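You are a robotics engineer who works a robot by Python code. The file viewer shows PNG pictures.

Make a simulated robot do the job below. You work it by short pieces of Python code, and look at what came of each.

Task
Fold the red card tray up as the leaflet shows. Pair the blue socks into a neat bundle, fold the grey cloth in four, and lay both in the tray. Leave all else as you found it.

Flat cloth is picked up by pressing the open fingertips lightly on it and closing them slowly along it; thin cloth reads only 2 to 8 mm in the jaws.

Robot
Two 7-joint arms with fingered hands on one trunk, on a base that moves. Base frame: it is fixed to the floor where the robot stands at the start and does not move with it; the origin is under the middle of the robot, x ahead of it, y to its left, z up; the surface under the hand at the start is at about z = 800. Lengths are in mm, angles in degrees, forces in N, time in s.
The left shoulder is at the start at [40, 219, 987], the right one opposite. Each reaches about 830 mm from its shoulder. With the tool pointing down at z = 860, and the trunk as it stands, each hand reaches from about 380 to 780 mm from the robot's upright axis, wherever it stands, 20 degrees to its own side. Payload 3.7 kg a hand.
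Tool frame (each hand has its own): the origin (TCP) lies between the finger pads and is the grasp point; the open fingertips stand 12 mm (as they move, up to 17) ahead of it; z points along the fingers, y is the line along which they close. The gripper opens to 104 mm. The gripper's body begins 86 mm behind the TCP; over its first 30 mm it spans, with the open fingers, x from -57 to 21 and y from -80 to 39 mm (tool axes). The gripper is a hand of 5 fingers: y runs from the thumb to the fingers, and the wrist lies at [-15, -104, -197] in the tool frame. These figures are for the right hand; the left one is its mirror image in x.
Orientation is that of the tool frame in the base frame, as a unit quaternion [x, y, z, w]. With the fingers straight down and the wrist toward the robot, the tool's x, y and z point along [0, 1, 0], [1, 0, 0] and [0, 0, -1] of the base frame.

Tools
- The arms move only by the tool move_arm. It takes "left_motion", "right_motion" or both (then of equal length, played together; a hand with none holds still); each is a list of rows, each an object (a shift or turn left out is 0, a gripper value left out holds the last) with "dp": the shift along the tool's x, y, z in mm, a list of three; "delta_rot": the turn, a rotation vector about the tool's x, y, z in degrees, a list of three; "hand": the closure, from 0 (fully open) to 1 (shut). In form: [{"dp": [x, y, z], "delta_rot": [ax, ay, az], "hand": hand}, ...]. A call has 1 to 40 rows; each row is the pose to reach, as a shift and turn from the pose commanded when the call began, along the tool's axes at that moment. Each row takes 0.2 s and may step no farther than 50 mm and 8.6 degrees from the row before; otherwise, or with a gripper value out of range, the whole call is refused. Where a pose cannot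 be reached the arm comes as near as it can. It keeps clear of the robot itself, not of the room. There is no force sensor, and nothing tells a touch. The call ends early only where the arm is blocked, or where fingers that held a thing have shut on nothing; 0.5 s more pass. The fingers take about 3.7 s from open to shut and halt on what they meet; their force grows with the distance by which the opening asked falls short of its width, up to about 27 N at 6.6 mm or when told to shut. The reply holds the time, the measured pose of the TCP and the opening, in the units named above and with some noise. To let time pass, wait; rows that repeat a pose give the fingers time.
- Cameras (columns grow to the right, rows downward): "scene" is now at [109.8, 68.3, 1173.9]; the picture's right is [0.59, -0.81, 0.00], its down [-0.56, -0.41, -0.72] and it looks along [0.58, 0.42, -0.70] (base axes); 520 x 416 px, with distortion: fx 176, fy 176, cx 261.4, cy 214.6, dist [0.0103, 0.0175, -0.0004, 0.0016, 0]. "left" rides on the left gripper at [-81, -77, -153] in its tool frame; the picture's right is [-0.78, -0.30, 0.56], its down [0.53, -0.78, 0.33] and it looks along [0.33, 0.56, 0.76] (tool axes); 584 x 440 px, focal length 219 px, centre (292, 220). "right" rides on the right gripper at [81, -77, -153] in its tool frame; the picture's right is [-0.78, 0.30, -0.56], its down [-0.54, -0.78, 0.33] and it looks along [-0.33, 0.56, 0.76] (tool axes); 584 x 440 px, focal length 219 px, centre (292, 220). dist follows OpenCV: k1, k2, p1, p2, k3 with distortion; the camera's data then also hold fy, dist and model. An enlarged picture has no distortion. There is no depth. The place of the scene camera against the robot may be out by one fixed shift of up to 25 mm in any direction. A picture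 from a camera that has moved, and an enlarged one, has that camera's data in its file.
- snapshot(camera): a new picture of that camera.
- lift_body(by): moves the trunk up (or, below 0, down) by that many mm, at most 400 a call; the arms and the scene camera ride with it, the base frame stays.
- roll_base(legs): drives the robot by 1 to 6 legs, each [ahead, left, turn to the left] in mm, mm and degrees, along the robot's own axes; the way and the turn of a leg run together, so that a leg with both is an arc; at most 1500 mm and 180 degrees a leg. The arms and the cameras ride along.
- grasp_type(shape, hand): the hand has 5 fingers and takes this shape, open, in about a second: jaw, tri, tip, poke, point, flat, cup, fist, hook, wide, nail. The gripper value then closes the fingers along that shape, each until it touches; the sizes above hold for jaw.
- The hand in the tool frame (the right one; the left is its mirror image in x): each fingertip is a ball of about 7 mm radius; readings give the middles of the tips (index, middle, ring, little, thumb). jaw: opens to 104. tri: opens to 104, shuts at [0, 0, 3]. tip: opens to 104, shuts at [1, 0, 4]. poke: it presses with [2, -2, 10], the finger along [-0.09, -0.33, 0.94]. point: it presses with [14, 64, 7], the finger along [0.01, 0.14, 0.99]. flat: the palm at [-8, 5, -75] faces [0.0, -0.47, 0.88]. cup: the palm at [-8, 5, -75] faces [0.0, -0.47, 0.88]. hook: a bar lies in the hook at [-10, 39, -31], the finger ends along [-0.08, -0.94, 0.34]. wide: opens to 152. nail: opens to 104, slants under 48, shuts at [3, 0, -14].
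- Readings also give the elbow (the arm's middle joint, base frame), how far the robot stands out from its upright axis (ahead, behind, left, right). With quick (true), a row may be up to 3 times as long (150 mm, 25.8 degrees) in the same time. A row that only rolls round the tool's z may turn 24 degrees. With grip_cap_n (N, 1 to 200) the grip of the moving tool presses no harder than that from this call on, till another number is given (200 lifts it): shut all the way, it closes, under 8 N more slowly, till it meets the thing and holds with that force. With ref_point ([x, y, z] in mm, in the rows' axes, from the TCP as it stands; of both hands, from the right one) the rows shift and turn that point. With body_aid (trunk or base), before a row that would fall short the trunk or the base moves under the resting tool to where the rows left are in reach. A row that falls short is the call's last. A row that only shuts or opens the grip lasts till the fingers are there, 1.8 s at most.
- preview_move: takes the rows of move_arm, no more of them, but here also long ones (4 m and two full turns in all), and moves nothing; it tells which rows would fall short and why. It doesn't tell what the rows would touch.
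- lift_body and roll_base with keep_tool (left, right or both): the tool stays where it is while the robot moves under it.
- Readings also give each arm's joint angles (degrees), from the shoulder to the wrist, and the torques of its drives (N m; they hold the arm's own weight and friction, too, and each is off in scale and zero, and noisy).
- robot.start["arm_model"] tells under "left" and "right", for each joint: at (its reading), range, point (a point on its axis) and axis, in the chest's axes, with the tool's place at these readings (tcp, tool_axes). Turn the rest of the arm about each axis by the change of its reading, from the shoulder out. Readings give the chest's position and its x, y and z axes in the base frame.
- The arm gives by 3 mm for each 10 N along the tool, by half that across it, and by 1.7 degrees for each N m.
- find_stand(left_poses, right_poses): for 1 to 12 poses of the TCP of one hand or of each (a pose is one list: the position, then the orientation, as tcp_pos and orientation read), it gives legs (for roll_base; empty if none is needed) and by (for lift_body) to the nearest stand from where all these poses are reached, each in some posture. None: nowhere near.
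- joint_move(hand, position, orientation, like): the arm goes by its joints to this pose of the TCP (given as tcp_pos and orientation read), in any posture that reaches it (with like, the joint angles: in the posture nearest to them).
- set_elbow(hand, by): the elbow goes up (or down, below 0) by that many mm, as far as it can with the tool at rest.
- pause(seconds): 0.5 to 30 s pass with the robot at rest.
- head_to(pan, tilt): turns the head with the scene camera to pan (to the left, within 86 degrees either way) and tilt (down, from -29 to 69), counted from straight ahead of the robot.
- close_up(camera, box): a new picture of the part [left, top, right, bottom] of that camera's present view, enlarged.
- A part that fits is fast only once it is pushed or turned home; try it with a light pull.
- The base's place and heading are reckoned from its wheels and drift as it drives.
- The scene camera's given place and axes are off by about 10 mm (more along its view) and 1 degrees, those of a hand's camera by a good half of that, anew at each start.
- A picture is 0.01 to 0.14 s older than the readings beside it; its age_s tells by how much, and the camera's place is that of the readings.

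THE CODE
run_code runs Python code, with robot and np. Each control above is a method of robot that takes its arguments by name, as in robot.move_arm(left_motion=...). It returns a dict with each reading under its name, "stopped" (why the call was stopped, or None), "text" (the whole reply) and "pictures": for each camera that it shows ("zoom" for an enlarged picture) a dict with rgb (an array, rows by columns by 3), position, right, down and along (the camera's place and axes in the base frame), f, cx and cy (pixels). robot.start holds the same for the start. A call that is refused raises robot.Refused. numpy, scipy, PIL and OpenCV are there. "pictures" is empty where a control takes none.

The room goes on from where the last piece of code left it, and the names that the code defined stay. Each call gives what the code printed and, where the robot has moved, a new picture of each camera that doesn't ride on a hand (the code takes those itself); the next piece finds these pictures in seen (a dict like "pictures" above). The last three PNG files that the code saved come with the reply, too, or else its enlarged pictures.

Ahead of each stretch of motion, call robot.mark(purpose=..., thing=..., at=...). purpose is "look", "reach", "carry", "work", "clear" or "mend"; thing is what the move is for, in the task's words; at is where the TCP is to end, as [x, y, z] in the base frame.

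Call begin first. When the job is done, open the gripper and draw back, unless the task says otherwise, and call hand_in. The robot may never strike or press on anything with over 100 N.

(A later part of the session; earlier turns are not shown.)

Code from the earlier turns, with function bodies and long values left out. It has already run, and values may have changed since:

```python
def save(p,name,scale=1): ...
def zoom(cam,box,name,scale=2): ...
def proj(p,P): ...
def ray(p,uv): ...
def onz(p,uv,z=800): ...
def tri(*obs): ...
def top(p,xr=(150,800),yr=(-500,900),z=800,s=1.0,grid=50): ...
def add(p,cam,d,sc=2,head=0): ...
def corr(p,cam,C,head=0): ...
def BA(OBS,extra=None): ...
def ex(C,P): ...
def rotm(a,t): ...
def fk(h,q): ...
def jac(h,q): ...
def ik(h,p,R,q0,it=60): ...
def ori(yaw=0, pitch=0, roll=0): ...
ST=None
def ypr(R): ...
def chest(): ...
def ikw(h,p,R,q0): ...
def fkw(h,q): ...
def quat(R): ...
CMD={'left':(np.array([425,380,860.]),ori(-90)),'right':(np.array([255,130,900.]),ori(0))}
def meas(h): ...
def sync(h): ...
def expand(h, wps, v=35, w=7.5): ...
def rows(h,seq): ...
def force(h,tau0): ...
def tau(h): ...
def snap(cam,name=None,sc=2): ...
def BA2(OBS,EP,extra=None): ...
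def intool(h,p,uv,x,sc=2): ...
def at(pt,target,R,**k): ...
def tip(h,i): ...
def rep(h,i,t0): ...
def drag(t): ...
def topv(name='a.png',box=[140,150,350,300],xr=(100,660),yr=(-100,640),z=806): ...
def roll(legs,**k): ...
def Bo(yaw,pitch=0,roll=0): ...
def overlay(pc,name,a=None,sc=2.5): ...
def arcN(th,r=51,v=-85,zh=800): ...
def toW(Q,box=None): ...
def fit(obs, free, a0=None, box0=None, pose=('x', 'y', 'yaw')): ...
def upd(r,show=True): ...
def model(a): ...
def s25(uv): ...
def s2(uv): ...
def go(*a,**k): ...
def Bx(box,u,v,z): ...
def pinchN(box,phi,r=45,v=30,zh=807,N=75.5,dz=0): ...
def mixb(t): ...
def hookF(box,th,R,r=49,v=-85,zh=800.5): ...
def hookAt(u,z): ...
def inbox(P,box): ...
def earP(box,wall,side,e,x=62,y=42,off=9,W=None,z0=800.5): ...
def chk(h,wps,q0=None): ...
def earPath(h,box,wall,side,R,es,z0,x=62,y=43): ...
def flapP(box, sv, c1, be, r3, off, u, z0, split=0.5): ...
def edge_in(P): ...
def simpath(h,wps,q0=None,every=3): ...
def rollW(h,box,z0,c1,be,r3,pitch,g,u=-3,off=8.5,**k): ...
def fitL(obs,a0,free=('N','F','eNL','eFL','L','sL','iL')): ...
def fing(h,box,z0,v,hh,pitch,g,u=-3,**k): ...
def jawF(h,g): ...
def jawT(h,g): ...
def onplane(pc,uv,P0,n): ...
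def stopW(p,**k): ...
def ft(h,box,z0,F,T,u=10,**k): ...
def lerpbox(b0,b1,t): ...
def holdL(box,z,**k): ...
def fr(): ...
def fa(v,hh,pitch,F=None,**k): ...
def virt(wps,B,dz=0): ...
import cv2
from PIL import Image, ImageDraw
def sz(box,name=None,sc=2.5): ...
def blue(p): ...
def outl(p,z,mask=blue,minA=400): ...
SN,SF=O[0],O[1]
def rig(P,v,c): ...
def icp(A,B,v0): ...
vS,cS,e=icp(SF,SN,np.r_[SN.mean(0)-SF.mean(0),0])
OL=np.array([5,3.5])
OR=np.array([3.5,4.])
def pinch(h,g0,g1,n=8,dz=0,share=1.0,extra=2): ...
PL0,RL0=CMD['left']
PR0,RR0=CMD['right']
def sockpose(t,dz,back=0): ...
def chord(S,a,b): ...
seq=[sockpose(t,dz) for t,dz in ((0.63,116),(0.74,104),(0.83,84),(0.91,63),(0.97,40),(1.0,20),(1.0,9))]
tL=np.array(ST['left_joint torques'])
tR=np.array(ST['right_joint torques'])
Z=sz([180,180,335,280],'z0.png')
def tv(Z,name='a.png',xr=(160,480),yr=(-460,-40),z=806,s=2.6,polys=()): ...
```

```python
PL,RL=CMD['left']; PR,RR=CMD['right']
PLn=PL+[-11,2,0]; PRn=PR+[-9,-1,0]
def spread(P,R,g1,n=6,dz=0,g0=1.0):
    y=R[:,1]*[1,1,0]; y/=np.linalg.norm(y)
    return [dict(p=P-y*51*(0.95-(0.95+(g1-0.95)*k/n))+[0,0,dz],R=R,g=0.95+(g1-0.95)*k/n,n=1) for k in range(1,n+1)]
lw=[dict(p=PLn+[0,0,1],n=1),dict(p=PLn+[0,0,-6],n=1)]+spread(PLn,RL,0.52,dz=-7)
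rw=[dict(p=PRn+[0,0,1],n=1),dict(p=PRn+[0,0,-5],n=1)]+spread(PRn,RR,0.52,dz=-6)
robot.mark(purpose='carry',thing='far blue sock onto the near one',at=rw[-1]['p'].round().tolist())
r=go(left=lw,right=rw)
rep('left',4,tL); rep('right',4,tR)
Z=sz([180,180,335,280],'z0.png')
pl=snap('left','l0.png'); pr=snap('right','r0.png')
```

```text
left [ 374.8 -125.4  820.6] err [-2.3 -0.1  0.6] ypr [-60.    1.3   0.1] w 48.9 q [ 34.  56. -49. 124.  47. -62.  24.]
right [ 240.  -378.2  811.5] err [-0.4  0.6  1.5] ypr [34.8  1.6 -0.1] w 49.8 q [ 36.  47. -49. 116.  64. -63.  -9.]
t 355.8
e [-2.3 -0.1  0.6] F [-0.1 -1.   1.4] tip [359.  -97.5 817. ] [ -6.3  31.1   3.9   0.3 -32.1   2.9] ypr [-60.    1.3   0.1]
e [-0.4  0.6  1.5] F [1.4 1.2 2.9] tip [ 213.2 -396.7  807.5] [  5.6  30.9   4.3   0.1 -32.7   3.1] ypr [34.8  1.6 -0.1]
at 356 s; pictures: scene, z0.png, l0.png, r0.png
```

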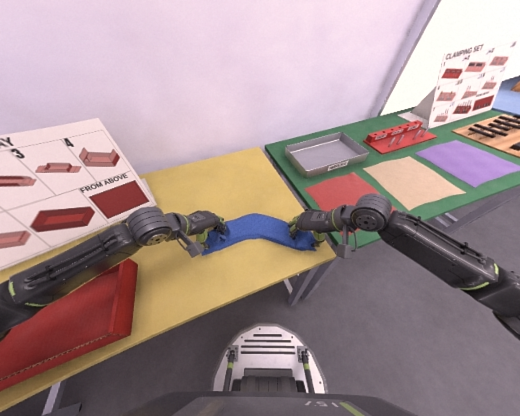

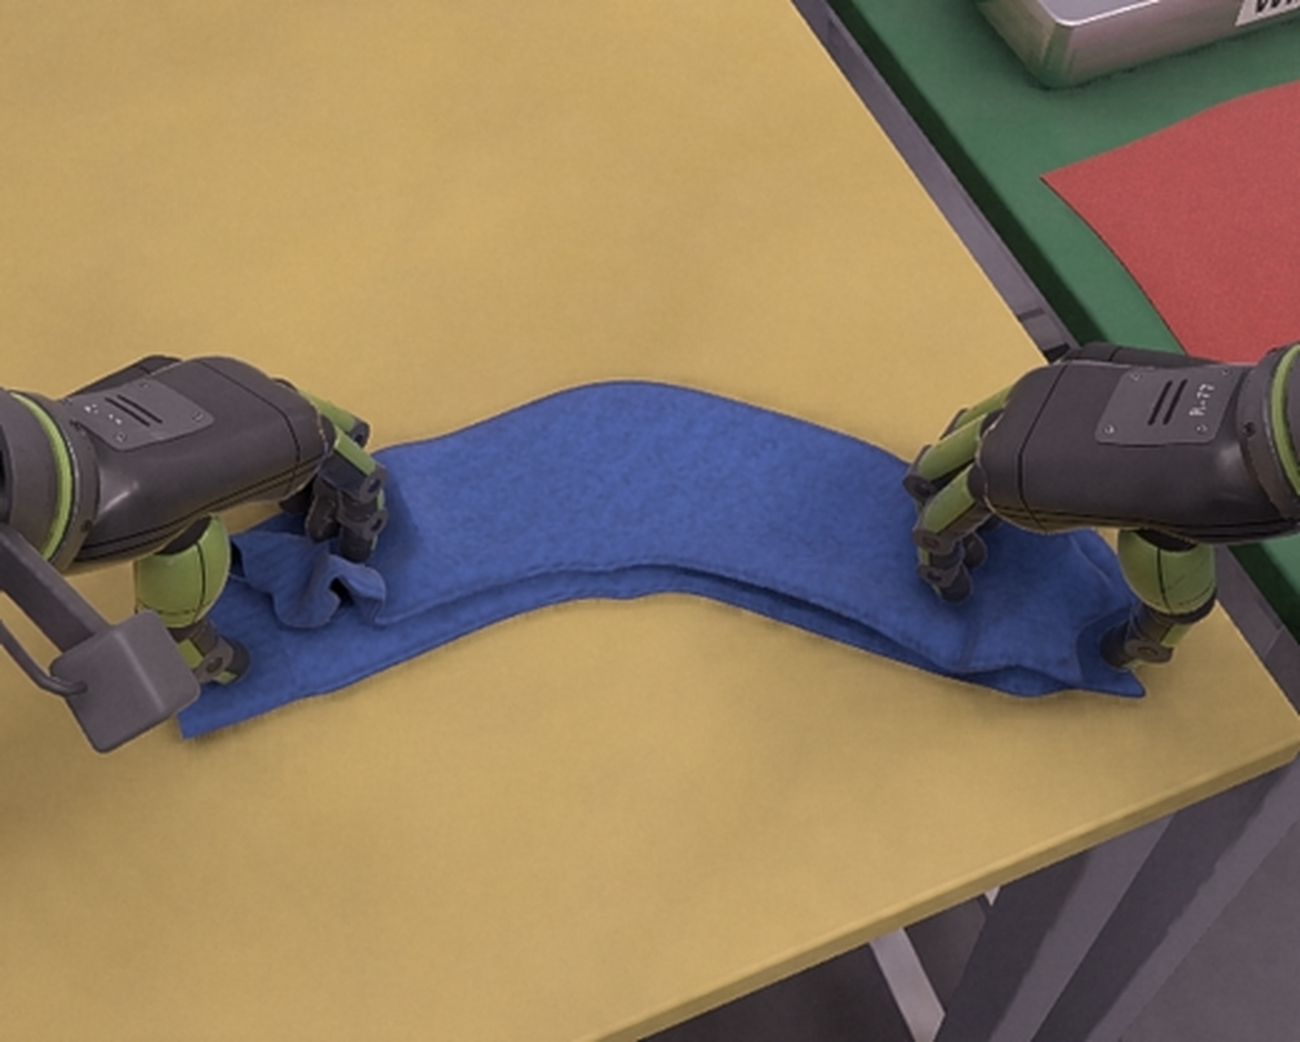

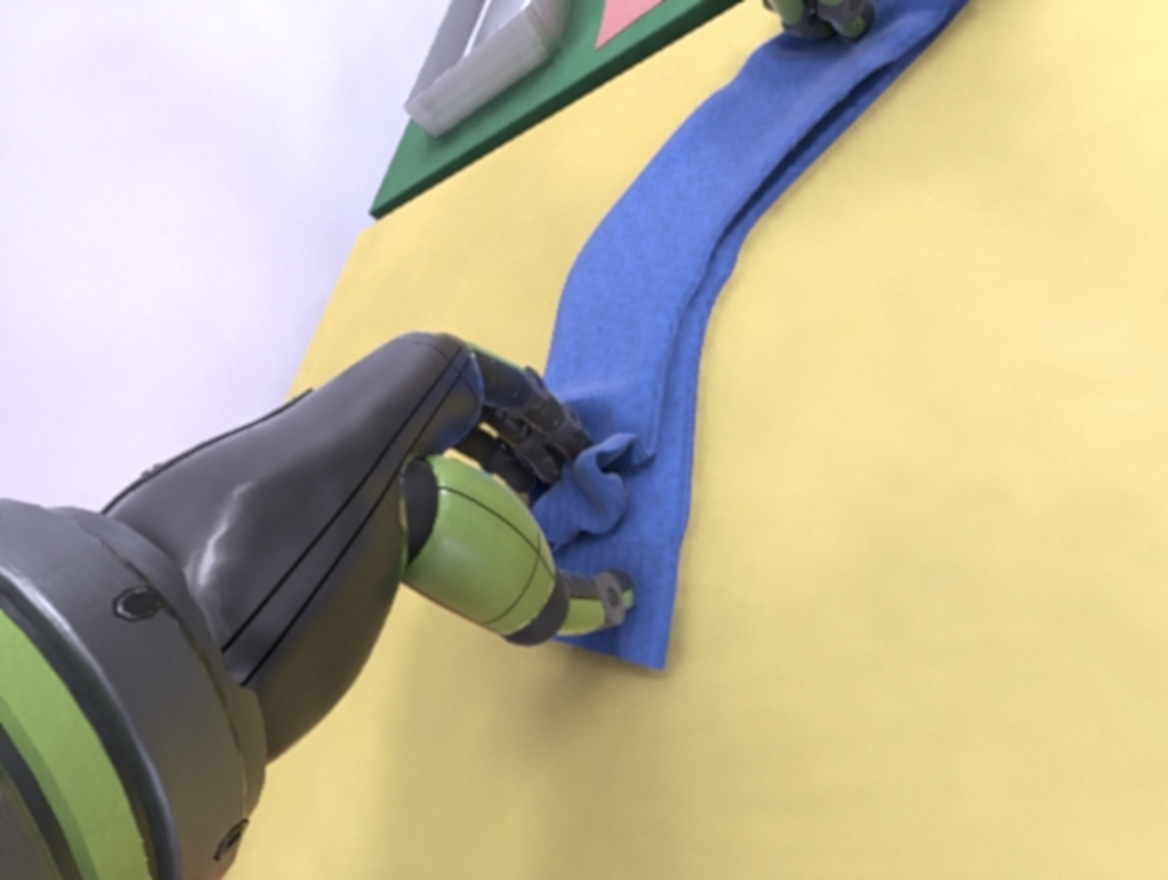

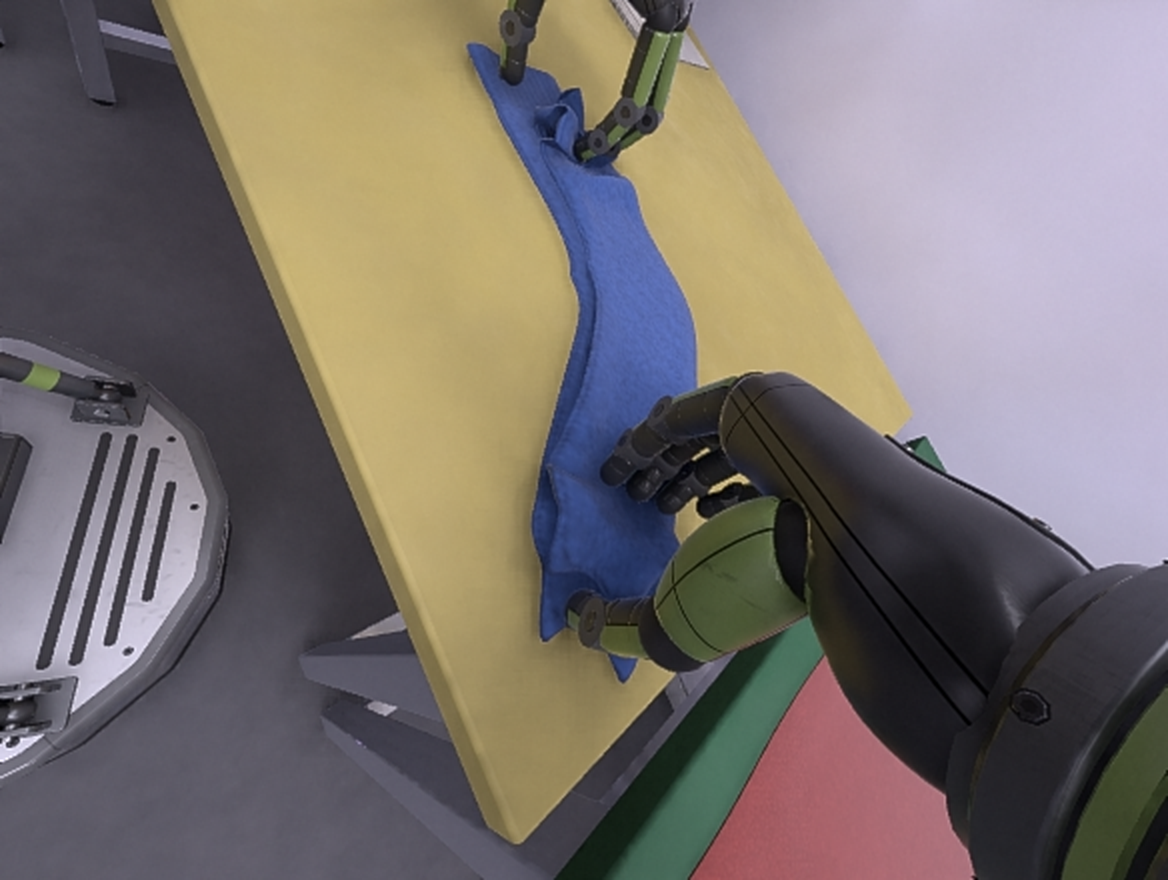

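```python
Z2=sz([192,215,242,255],'z1.png')
pl=zoom('left',[250,190,370,300],'l0.png'); pr=zoom('right',[230,10,340,110],'r0.png')
```

```text
at 356 s; pictures: z1.png, l0.png, r0.png
```

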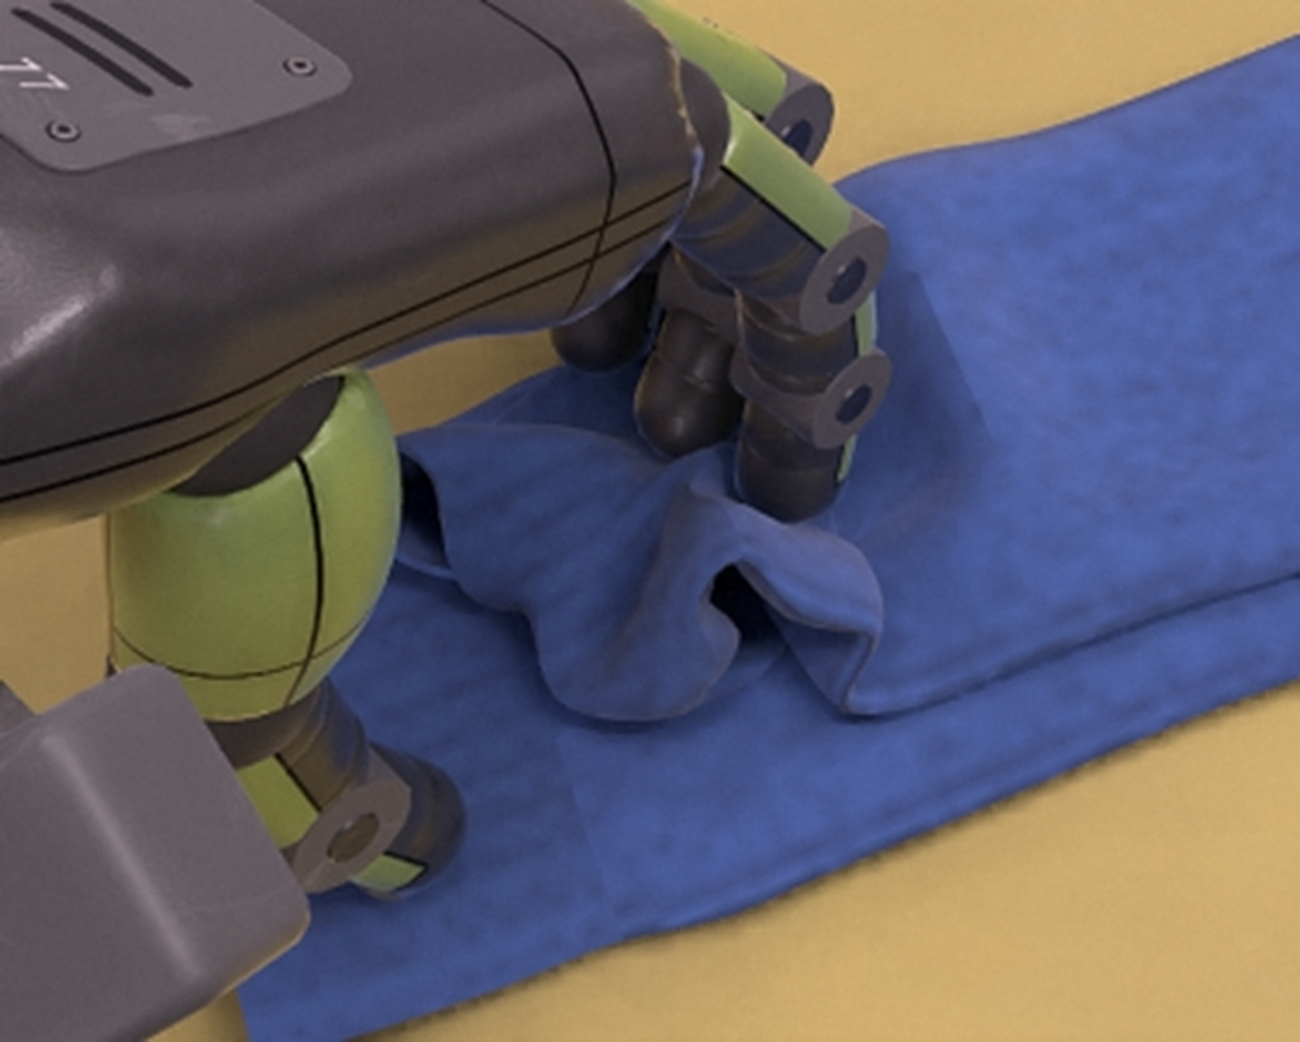

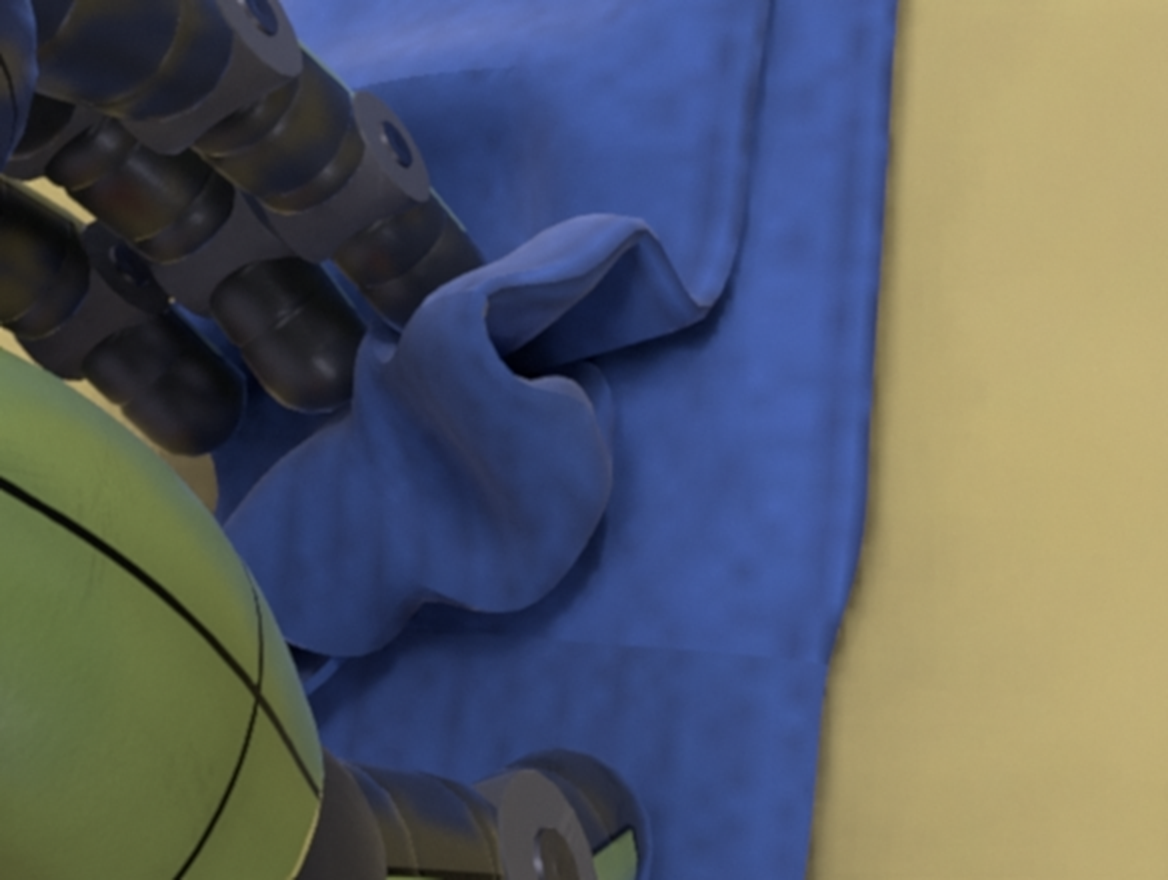

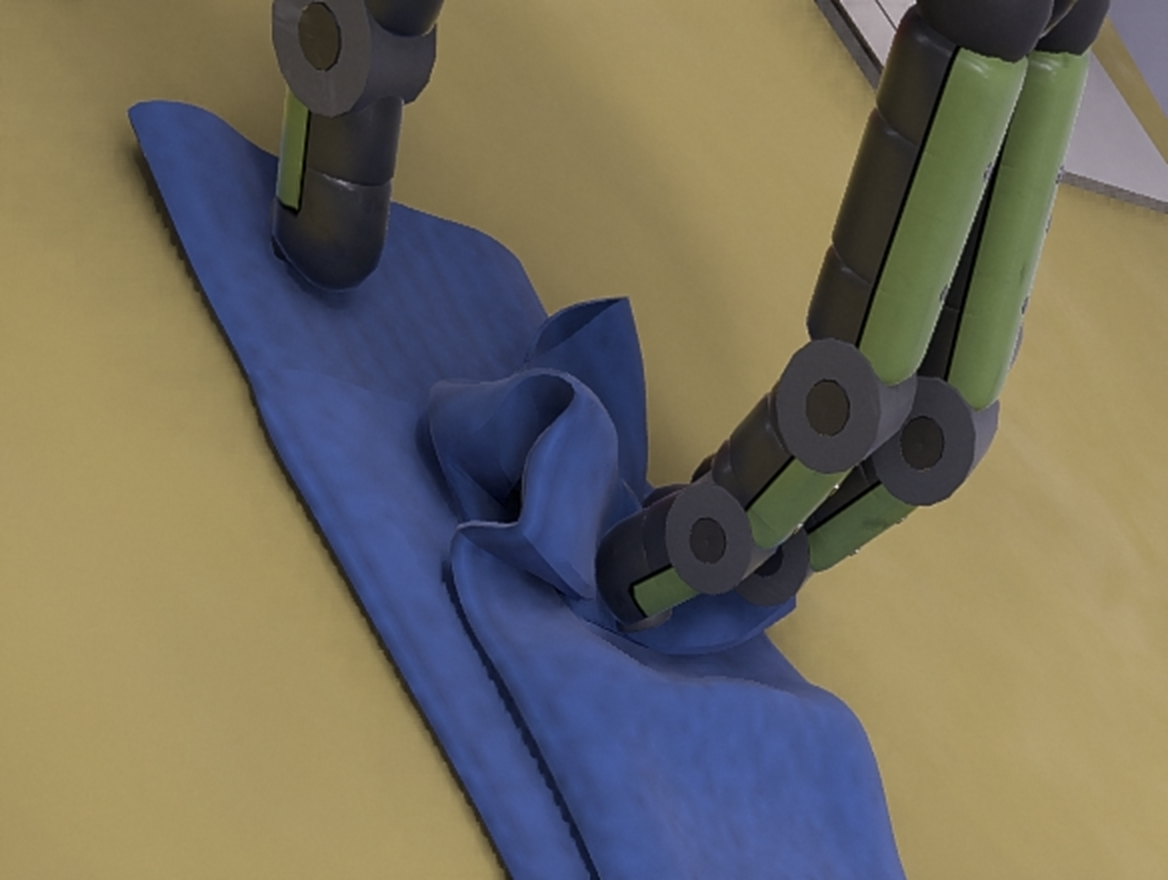

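```python
tv(Z,polys=[SN])
```

```text
at 356 s; pictures: a.png
```

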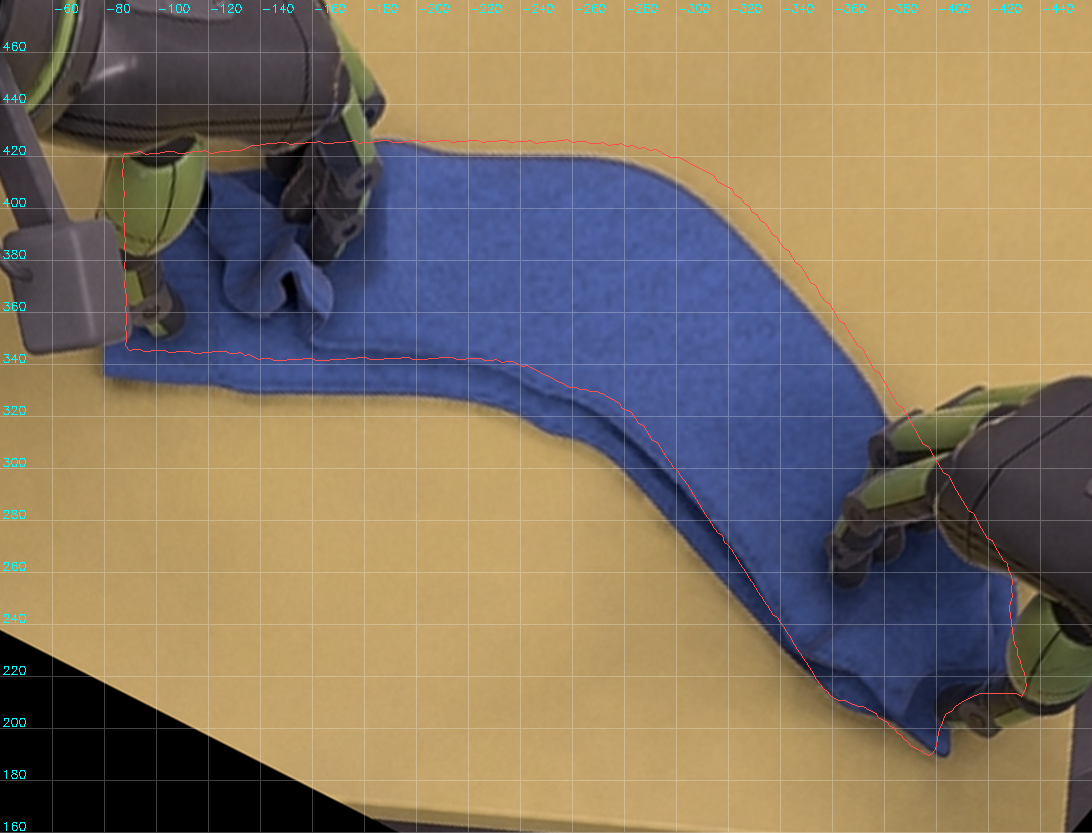

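```python
FM=np.array([11,31,4.])
sw=[at(FM,[396,-160,822],ori(-67,-1),n=1),at(FM,[388,-170,822],ori(-74,-3),n=1),at(FM,[384,-170,820],ori(-81,-4),n=1),at(FM,[383,-158,819.5],ori(-86,-5),n=1),at(FM,[382,-72,819.5],ori(-88,-5),v=13)]
simpath('left',sw)
robot.mark(purpose='work',thing='upper blue sock cuff',at=sw[-1]['p'].round().tolist())
r=go(left=sw)
Z=sz([180,180,335,280],'z0.png')
Z2=sz([192,215,242,255],'z1.png'); pr=zoom('right',[215,0,335,110],'r0.png')
```

```text
0 [ 374. -136.  827.] [ 39.  54. -51. 120.  55. -64.  15.] elbow [283. 247. 990.] err 0.0
3 [ 370. -128.  826.] [ 45.  53. -54. 114.  71. -66. -10.] elbow [ 295.  239. 1002.] err 0.0
6 [370. -91. 826.] [ 42.  60. -52. 116.  76. -63. -15.] elbow [ 280.  272. 1018.] err 0.0
9 [370. -54. 826.] [ 38.  68. -50. 118.  81. -59. -21.] elbow [ 263.  302. 1040.] err 0.0
10 [370. -42. 826.] [ 37.  70. -50. 118.  83. -58. -23.] elbow [ 257.  311. 1048.] err 0.0
left [367.  -41.5 827. ] err [-2.9  0.4  0.8] ypr [-88.2  -4.8  -0.2] w 50.4 q [ 36.  70. -49. 119.  83. -59. -22.]
right [ 239.9 -377.8  811.8] err [-0.5  1.   1.8] ypr [35.   1.6 -0.1] w 50.7 q [ 36.  47. -49. 116.  64. -63.  -9.]
t 358.5
at 358 s; pictures: scene, z0.png, z1.png, r0.png
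```

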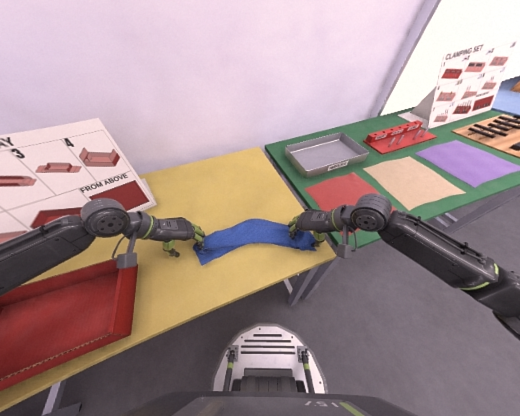

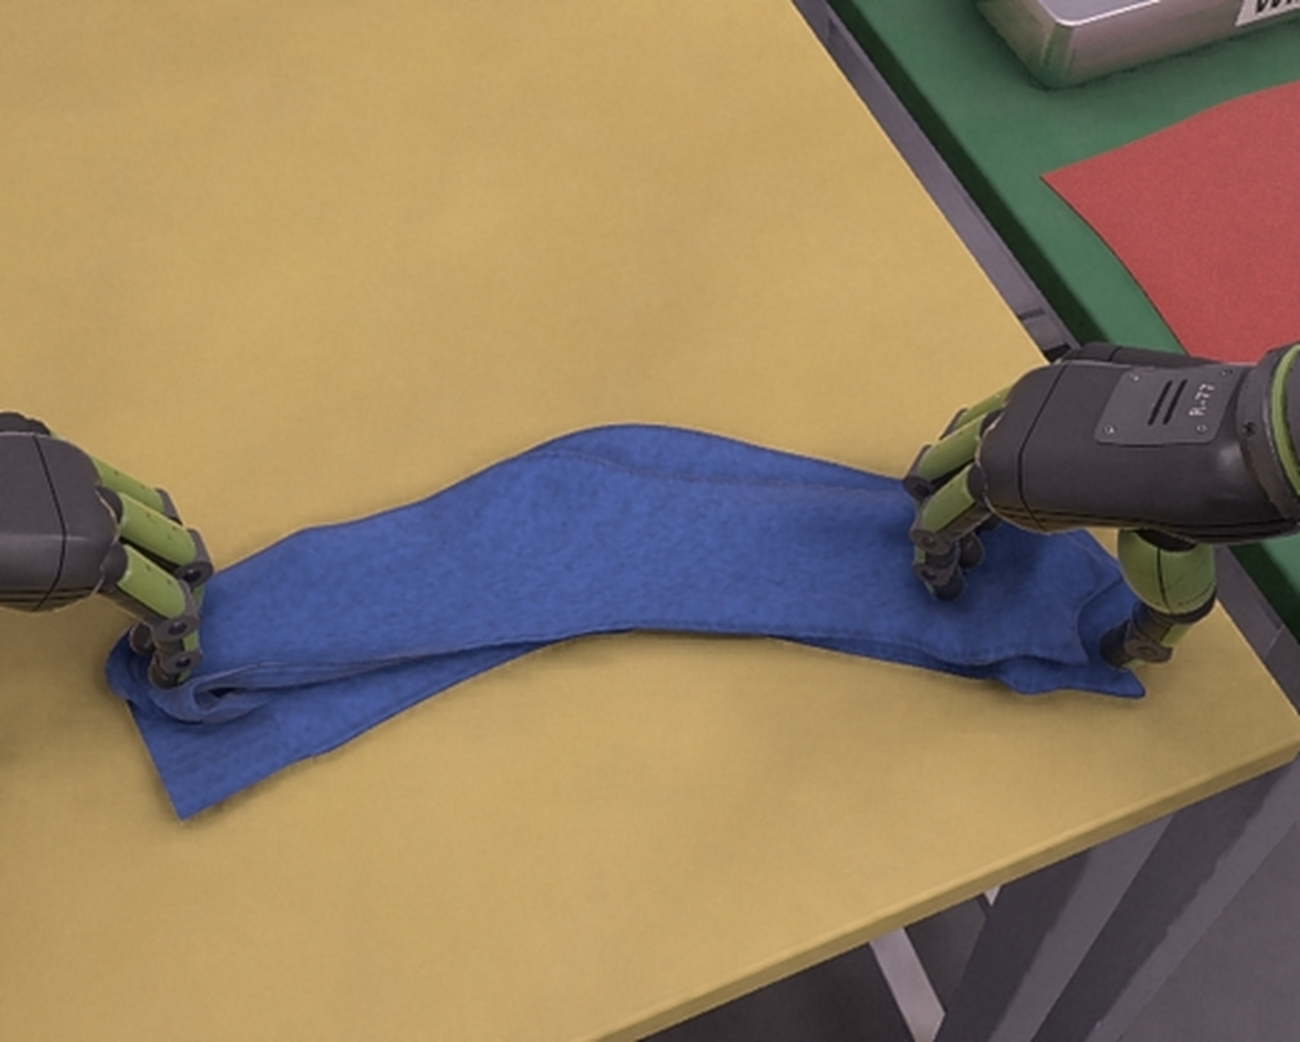

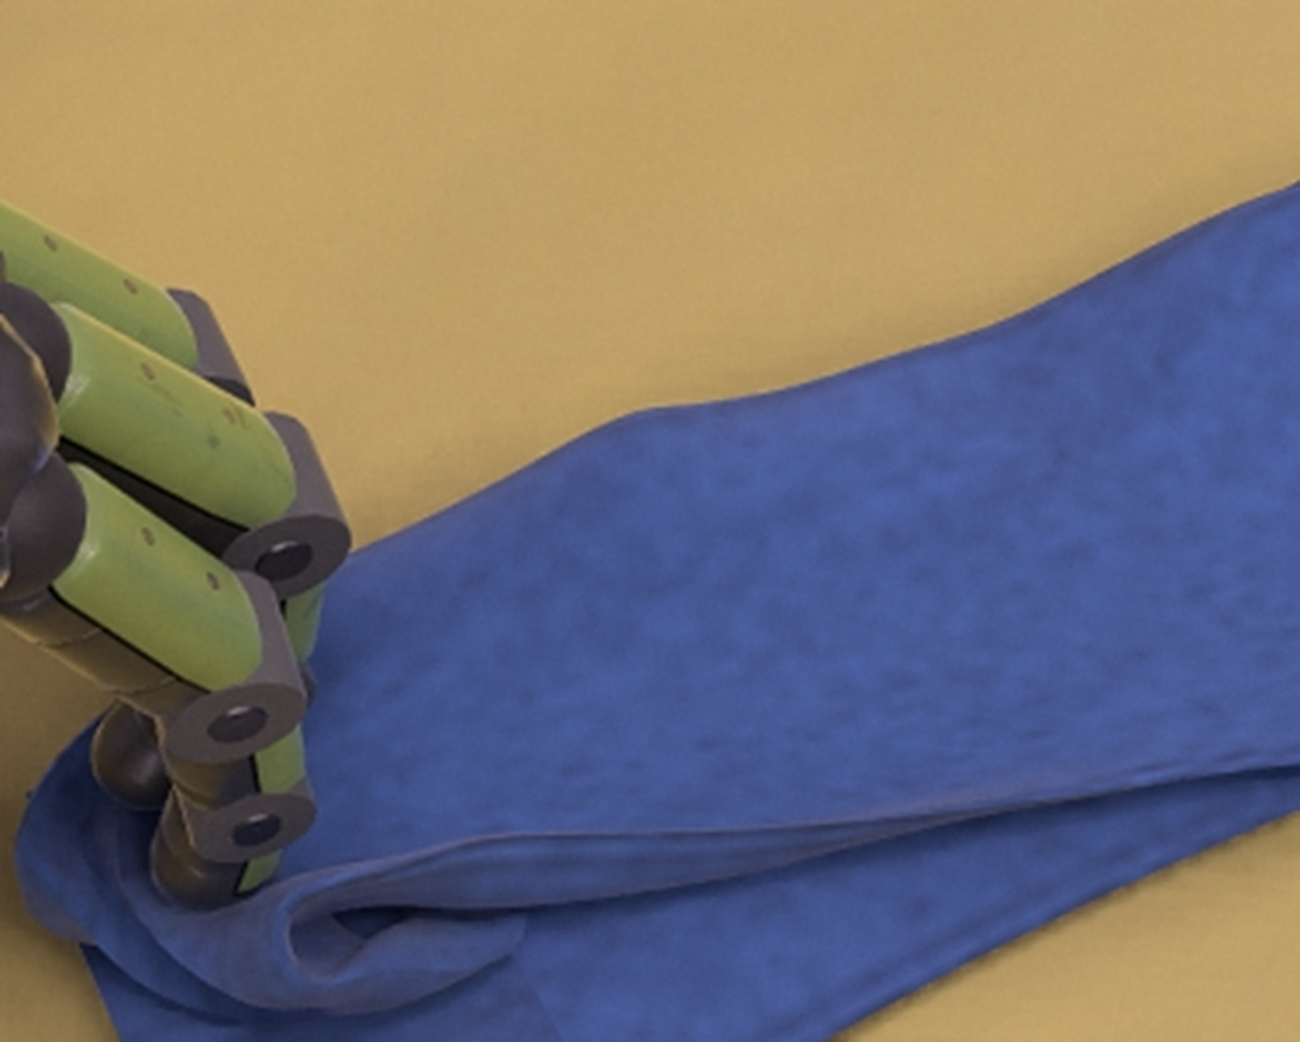

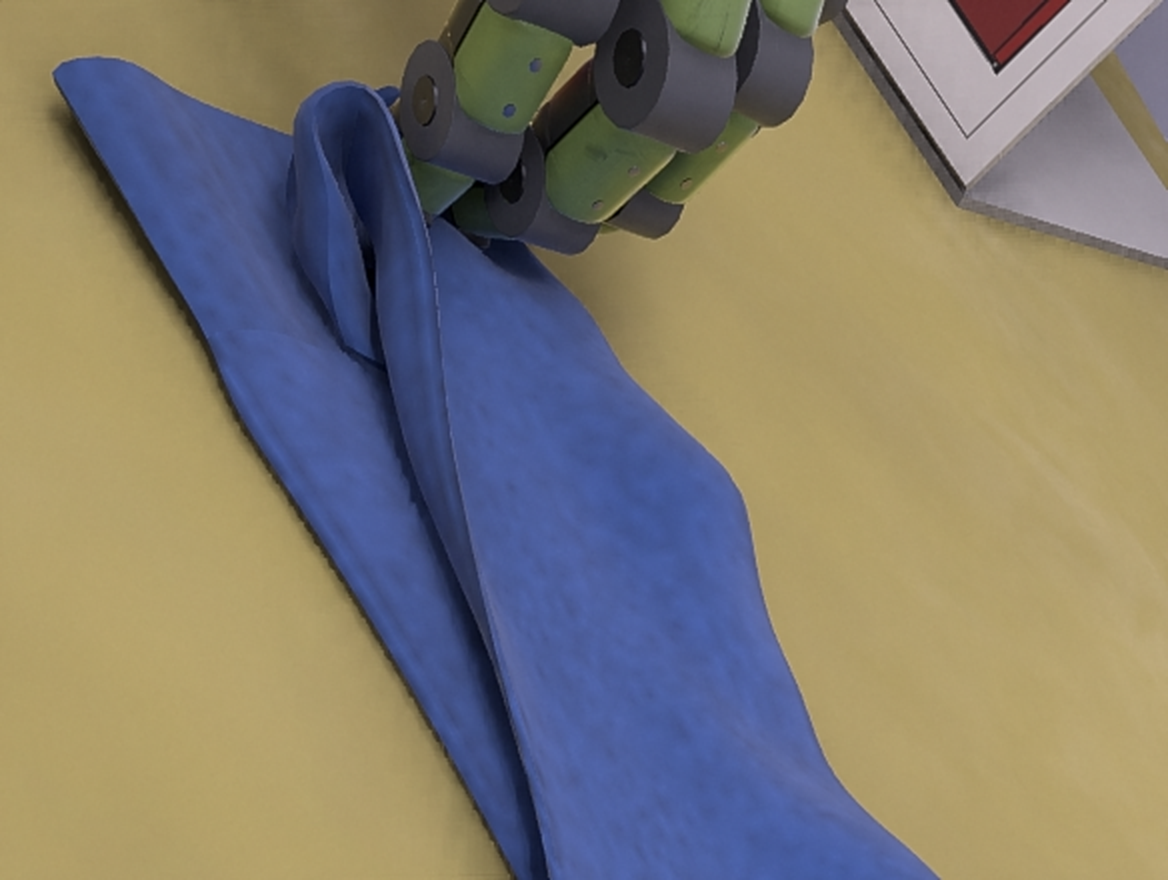

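```python
tv(Z,polys=[SN],yr=(-450,-20),xr=(160,460))
pl=zoom('left',[230,120,430,330],'l0.png'); pr=snap('right','r0.png')
print([tip('left',i).round(0) for i in range(5)])
```

```text
[array([362., -75., 820.]), array([379., -73., 821.]), array([396., -72., 825.]), array([409., -75., 836.]), array([366.,  -9., 827.])]
at 358 s; pictures: a.png, l0.png, r0.png
```

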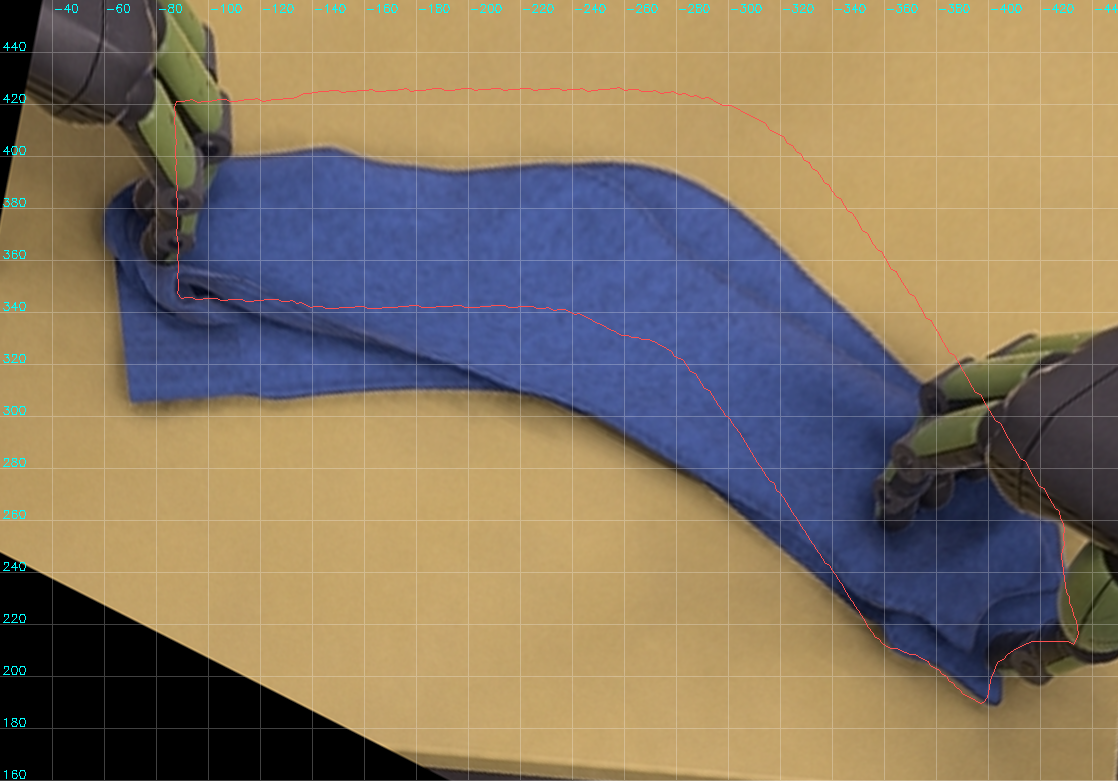

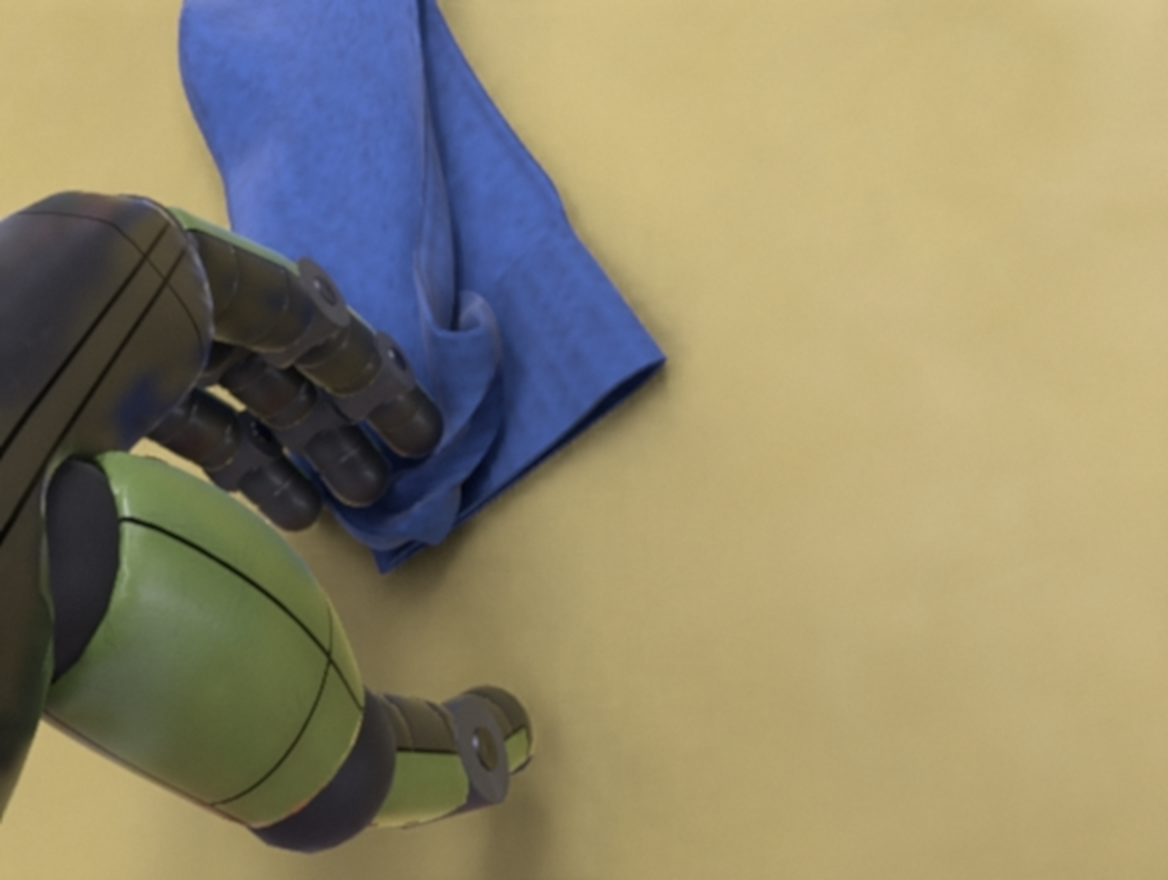

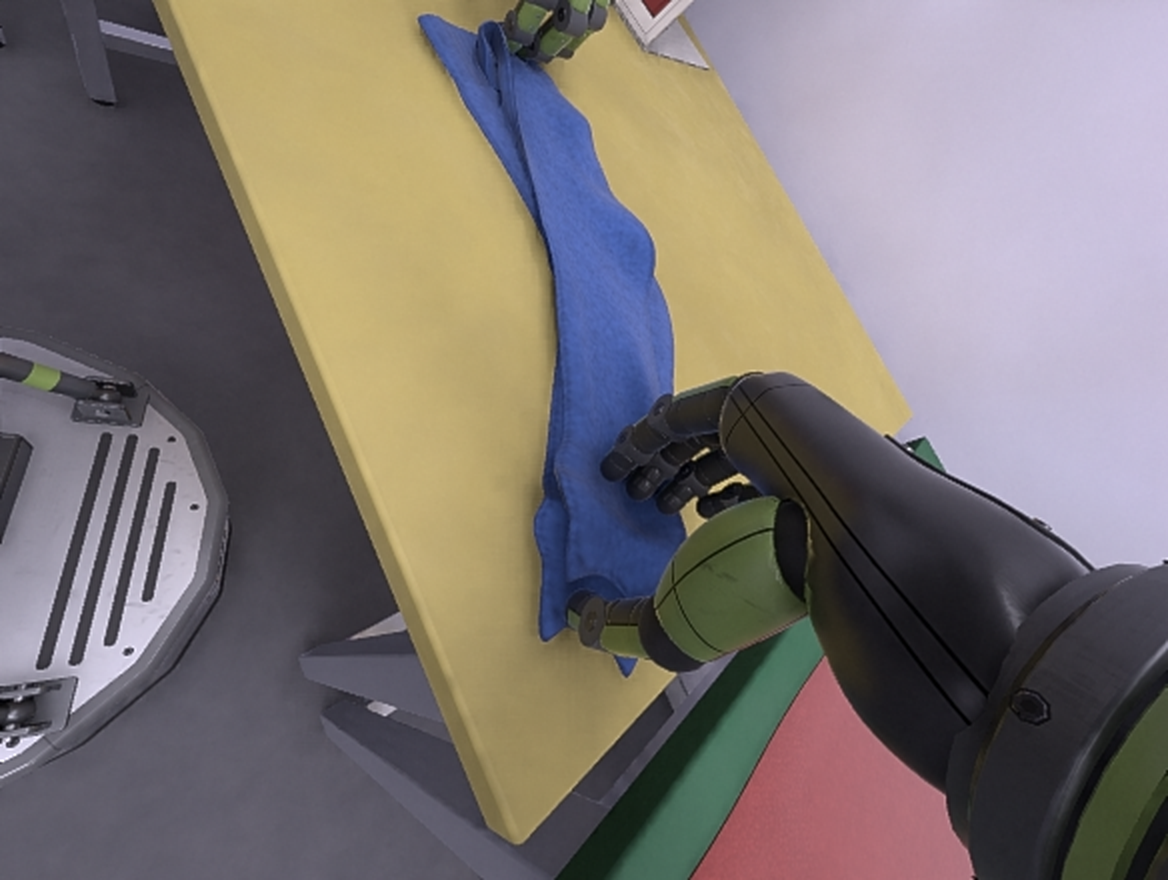

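```python
Rs=ori(-88,-5)
sw=[at(FM,[364,-124,820],Rs,n=4),at(FM,[362,-127,835],Rs,n=1),at(FM,[364,-110,868],ori(-84,-3),n=1),dict(p=[380,20,895],R=ori(-70,0),n=3)]
robot.mark(purpose='mend',thing='upper blue sock cuff',at=sw[-1]['p'])
r=go(left=sw)
Z=sz([180,180,335,280],'z0.png'); tv(Z,yr=(-450,-20),xr=(160,460))
pr=snap('right','r0.png')
```

```text
left [377.9  20.9 895.5] err [-2.1  0.9  0.5] ypr [-70.   -0.2  -0.2] w 49.2 q [ 32.  93. -43. 127.  93. -44. -12.]
right [ 239.2 -377.9  811.8] err [-1.2  0.9  1.8] ypr [35.   1.6 -0.1] w 49.8 q [ 36.  47. -48. 116.  64. -63.  -9.]
t 361.2
at 361 s; pictures: scene, z0.png, a.png, r0.png
```

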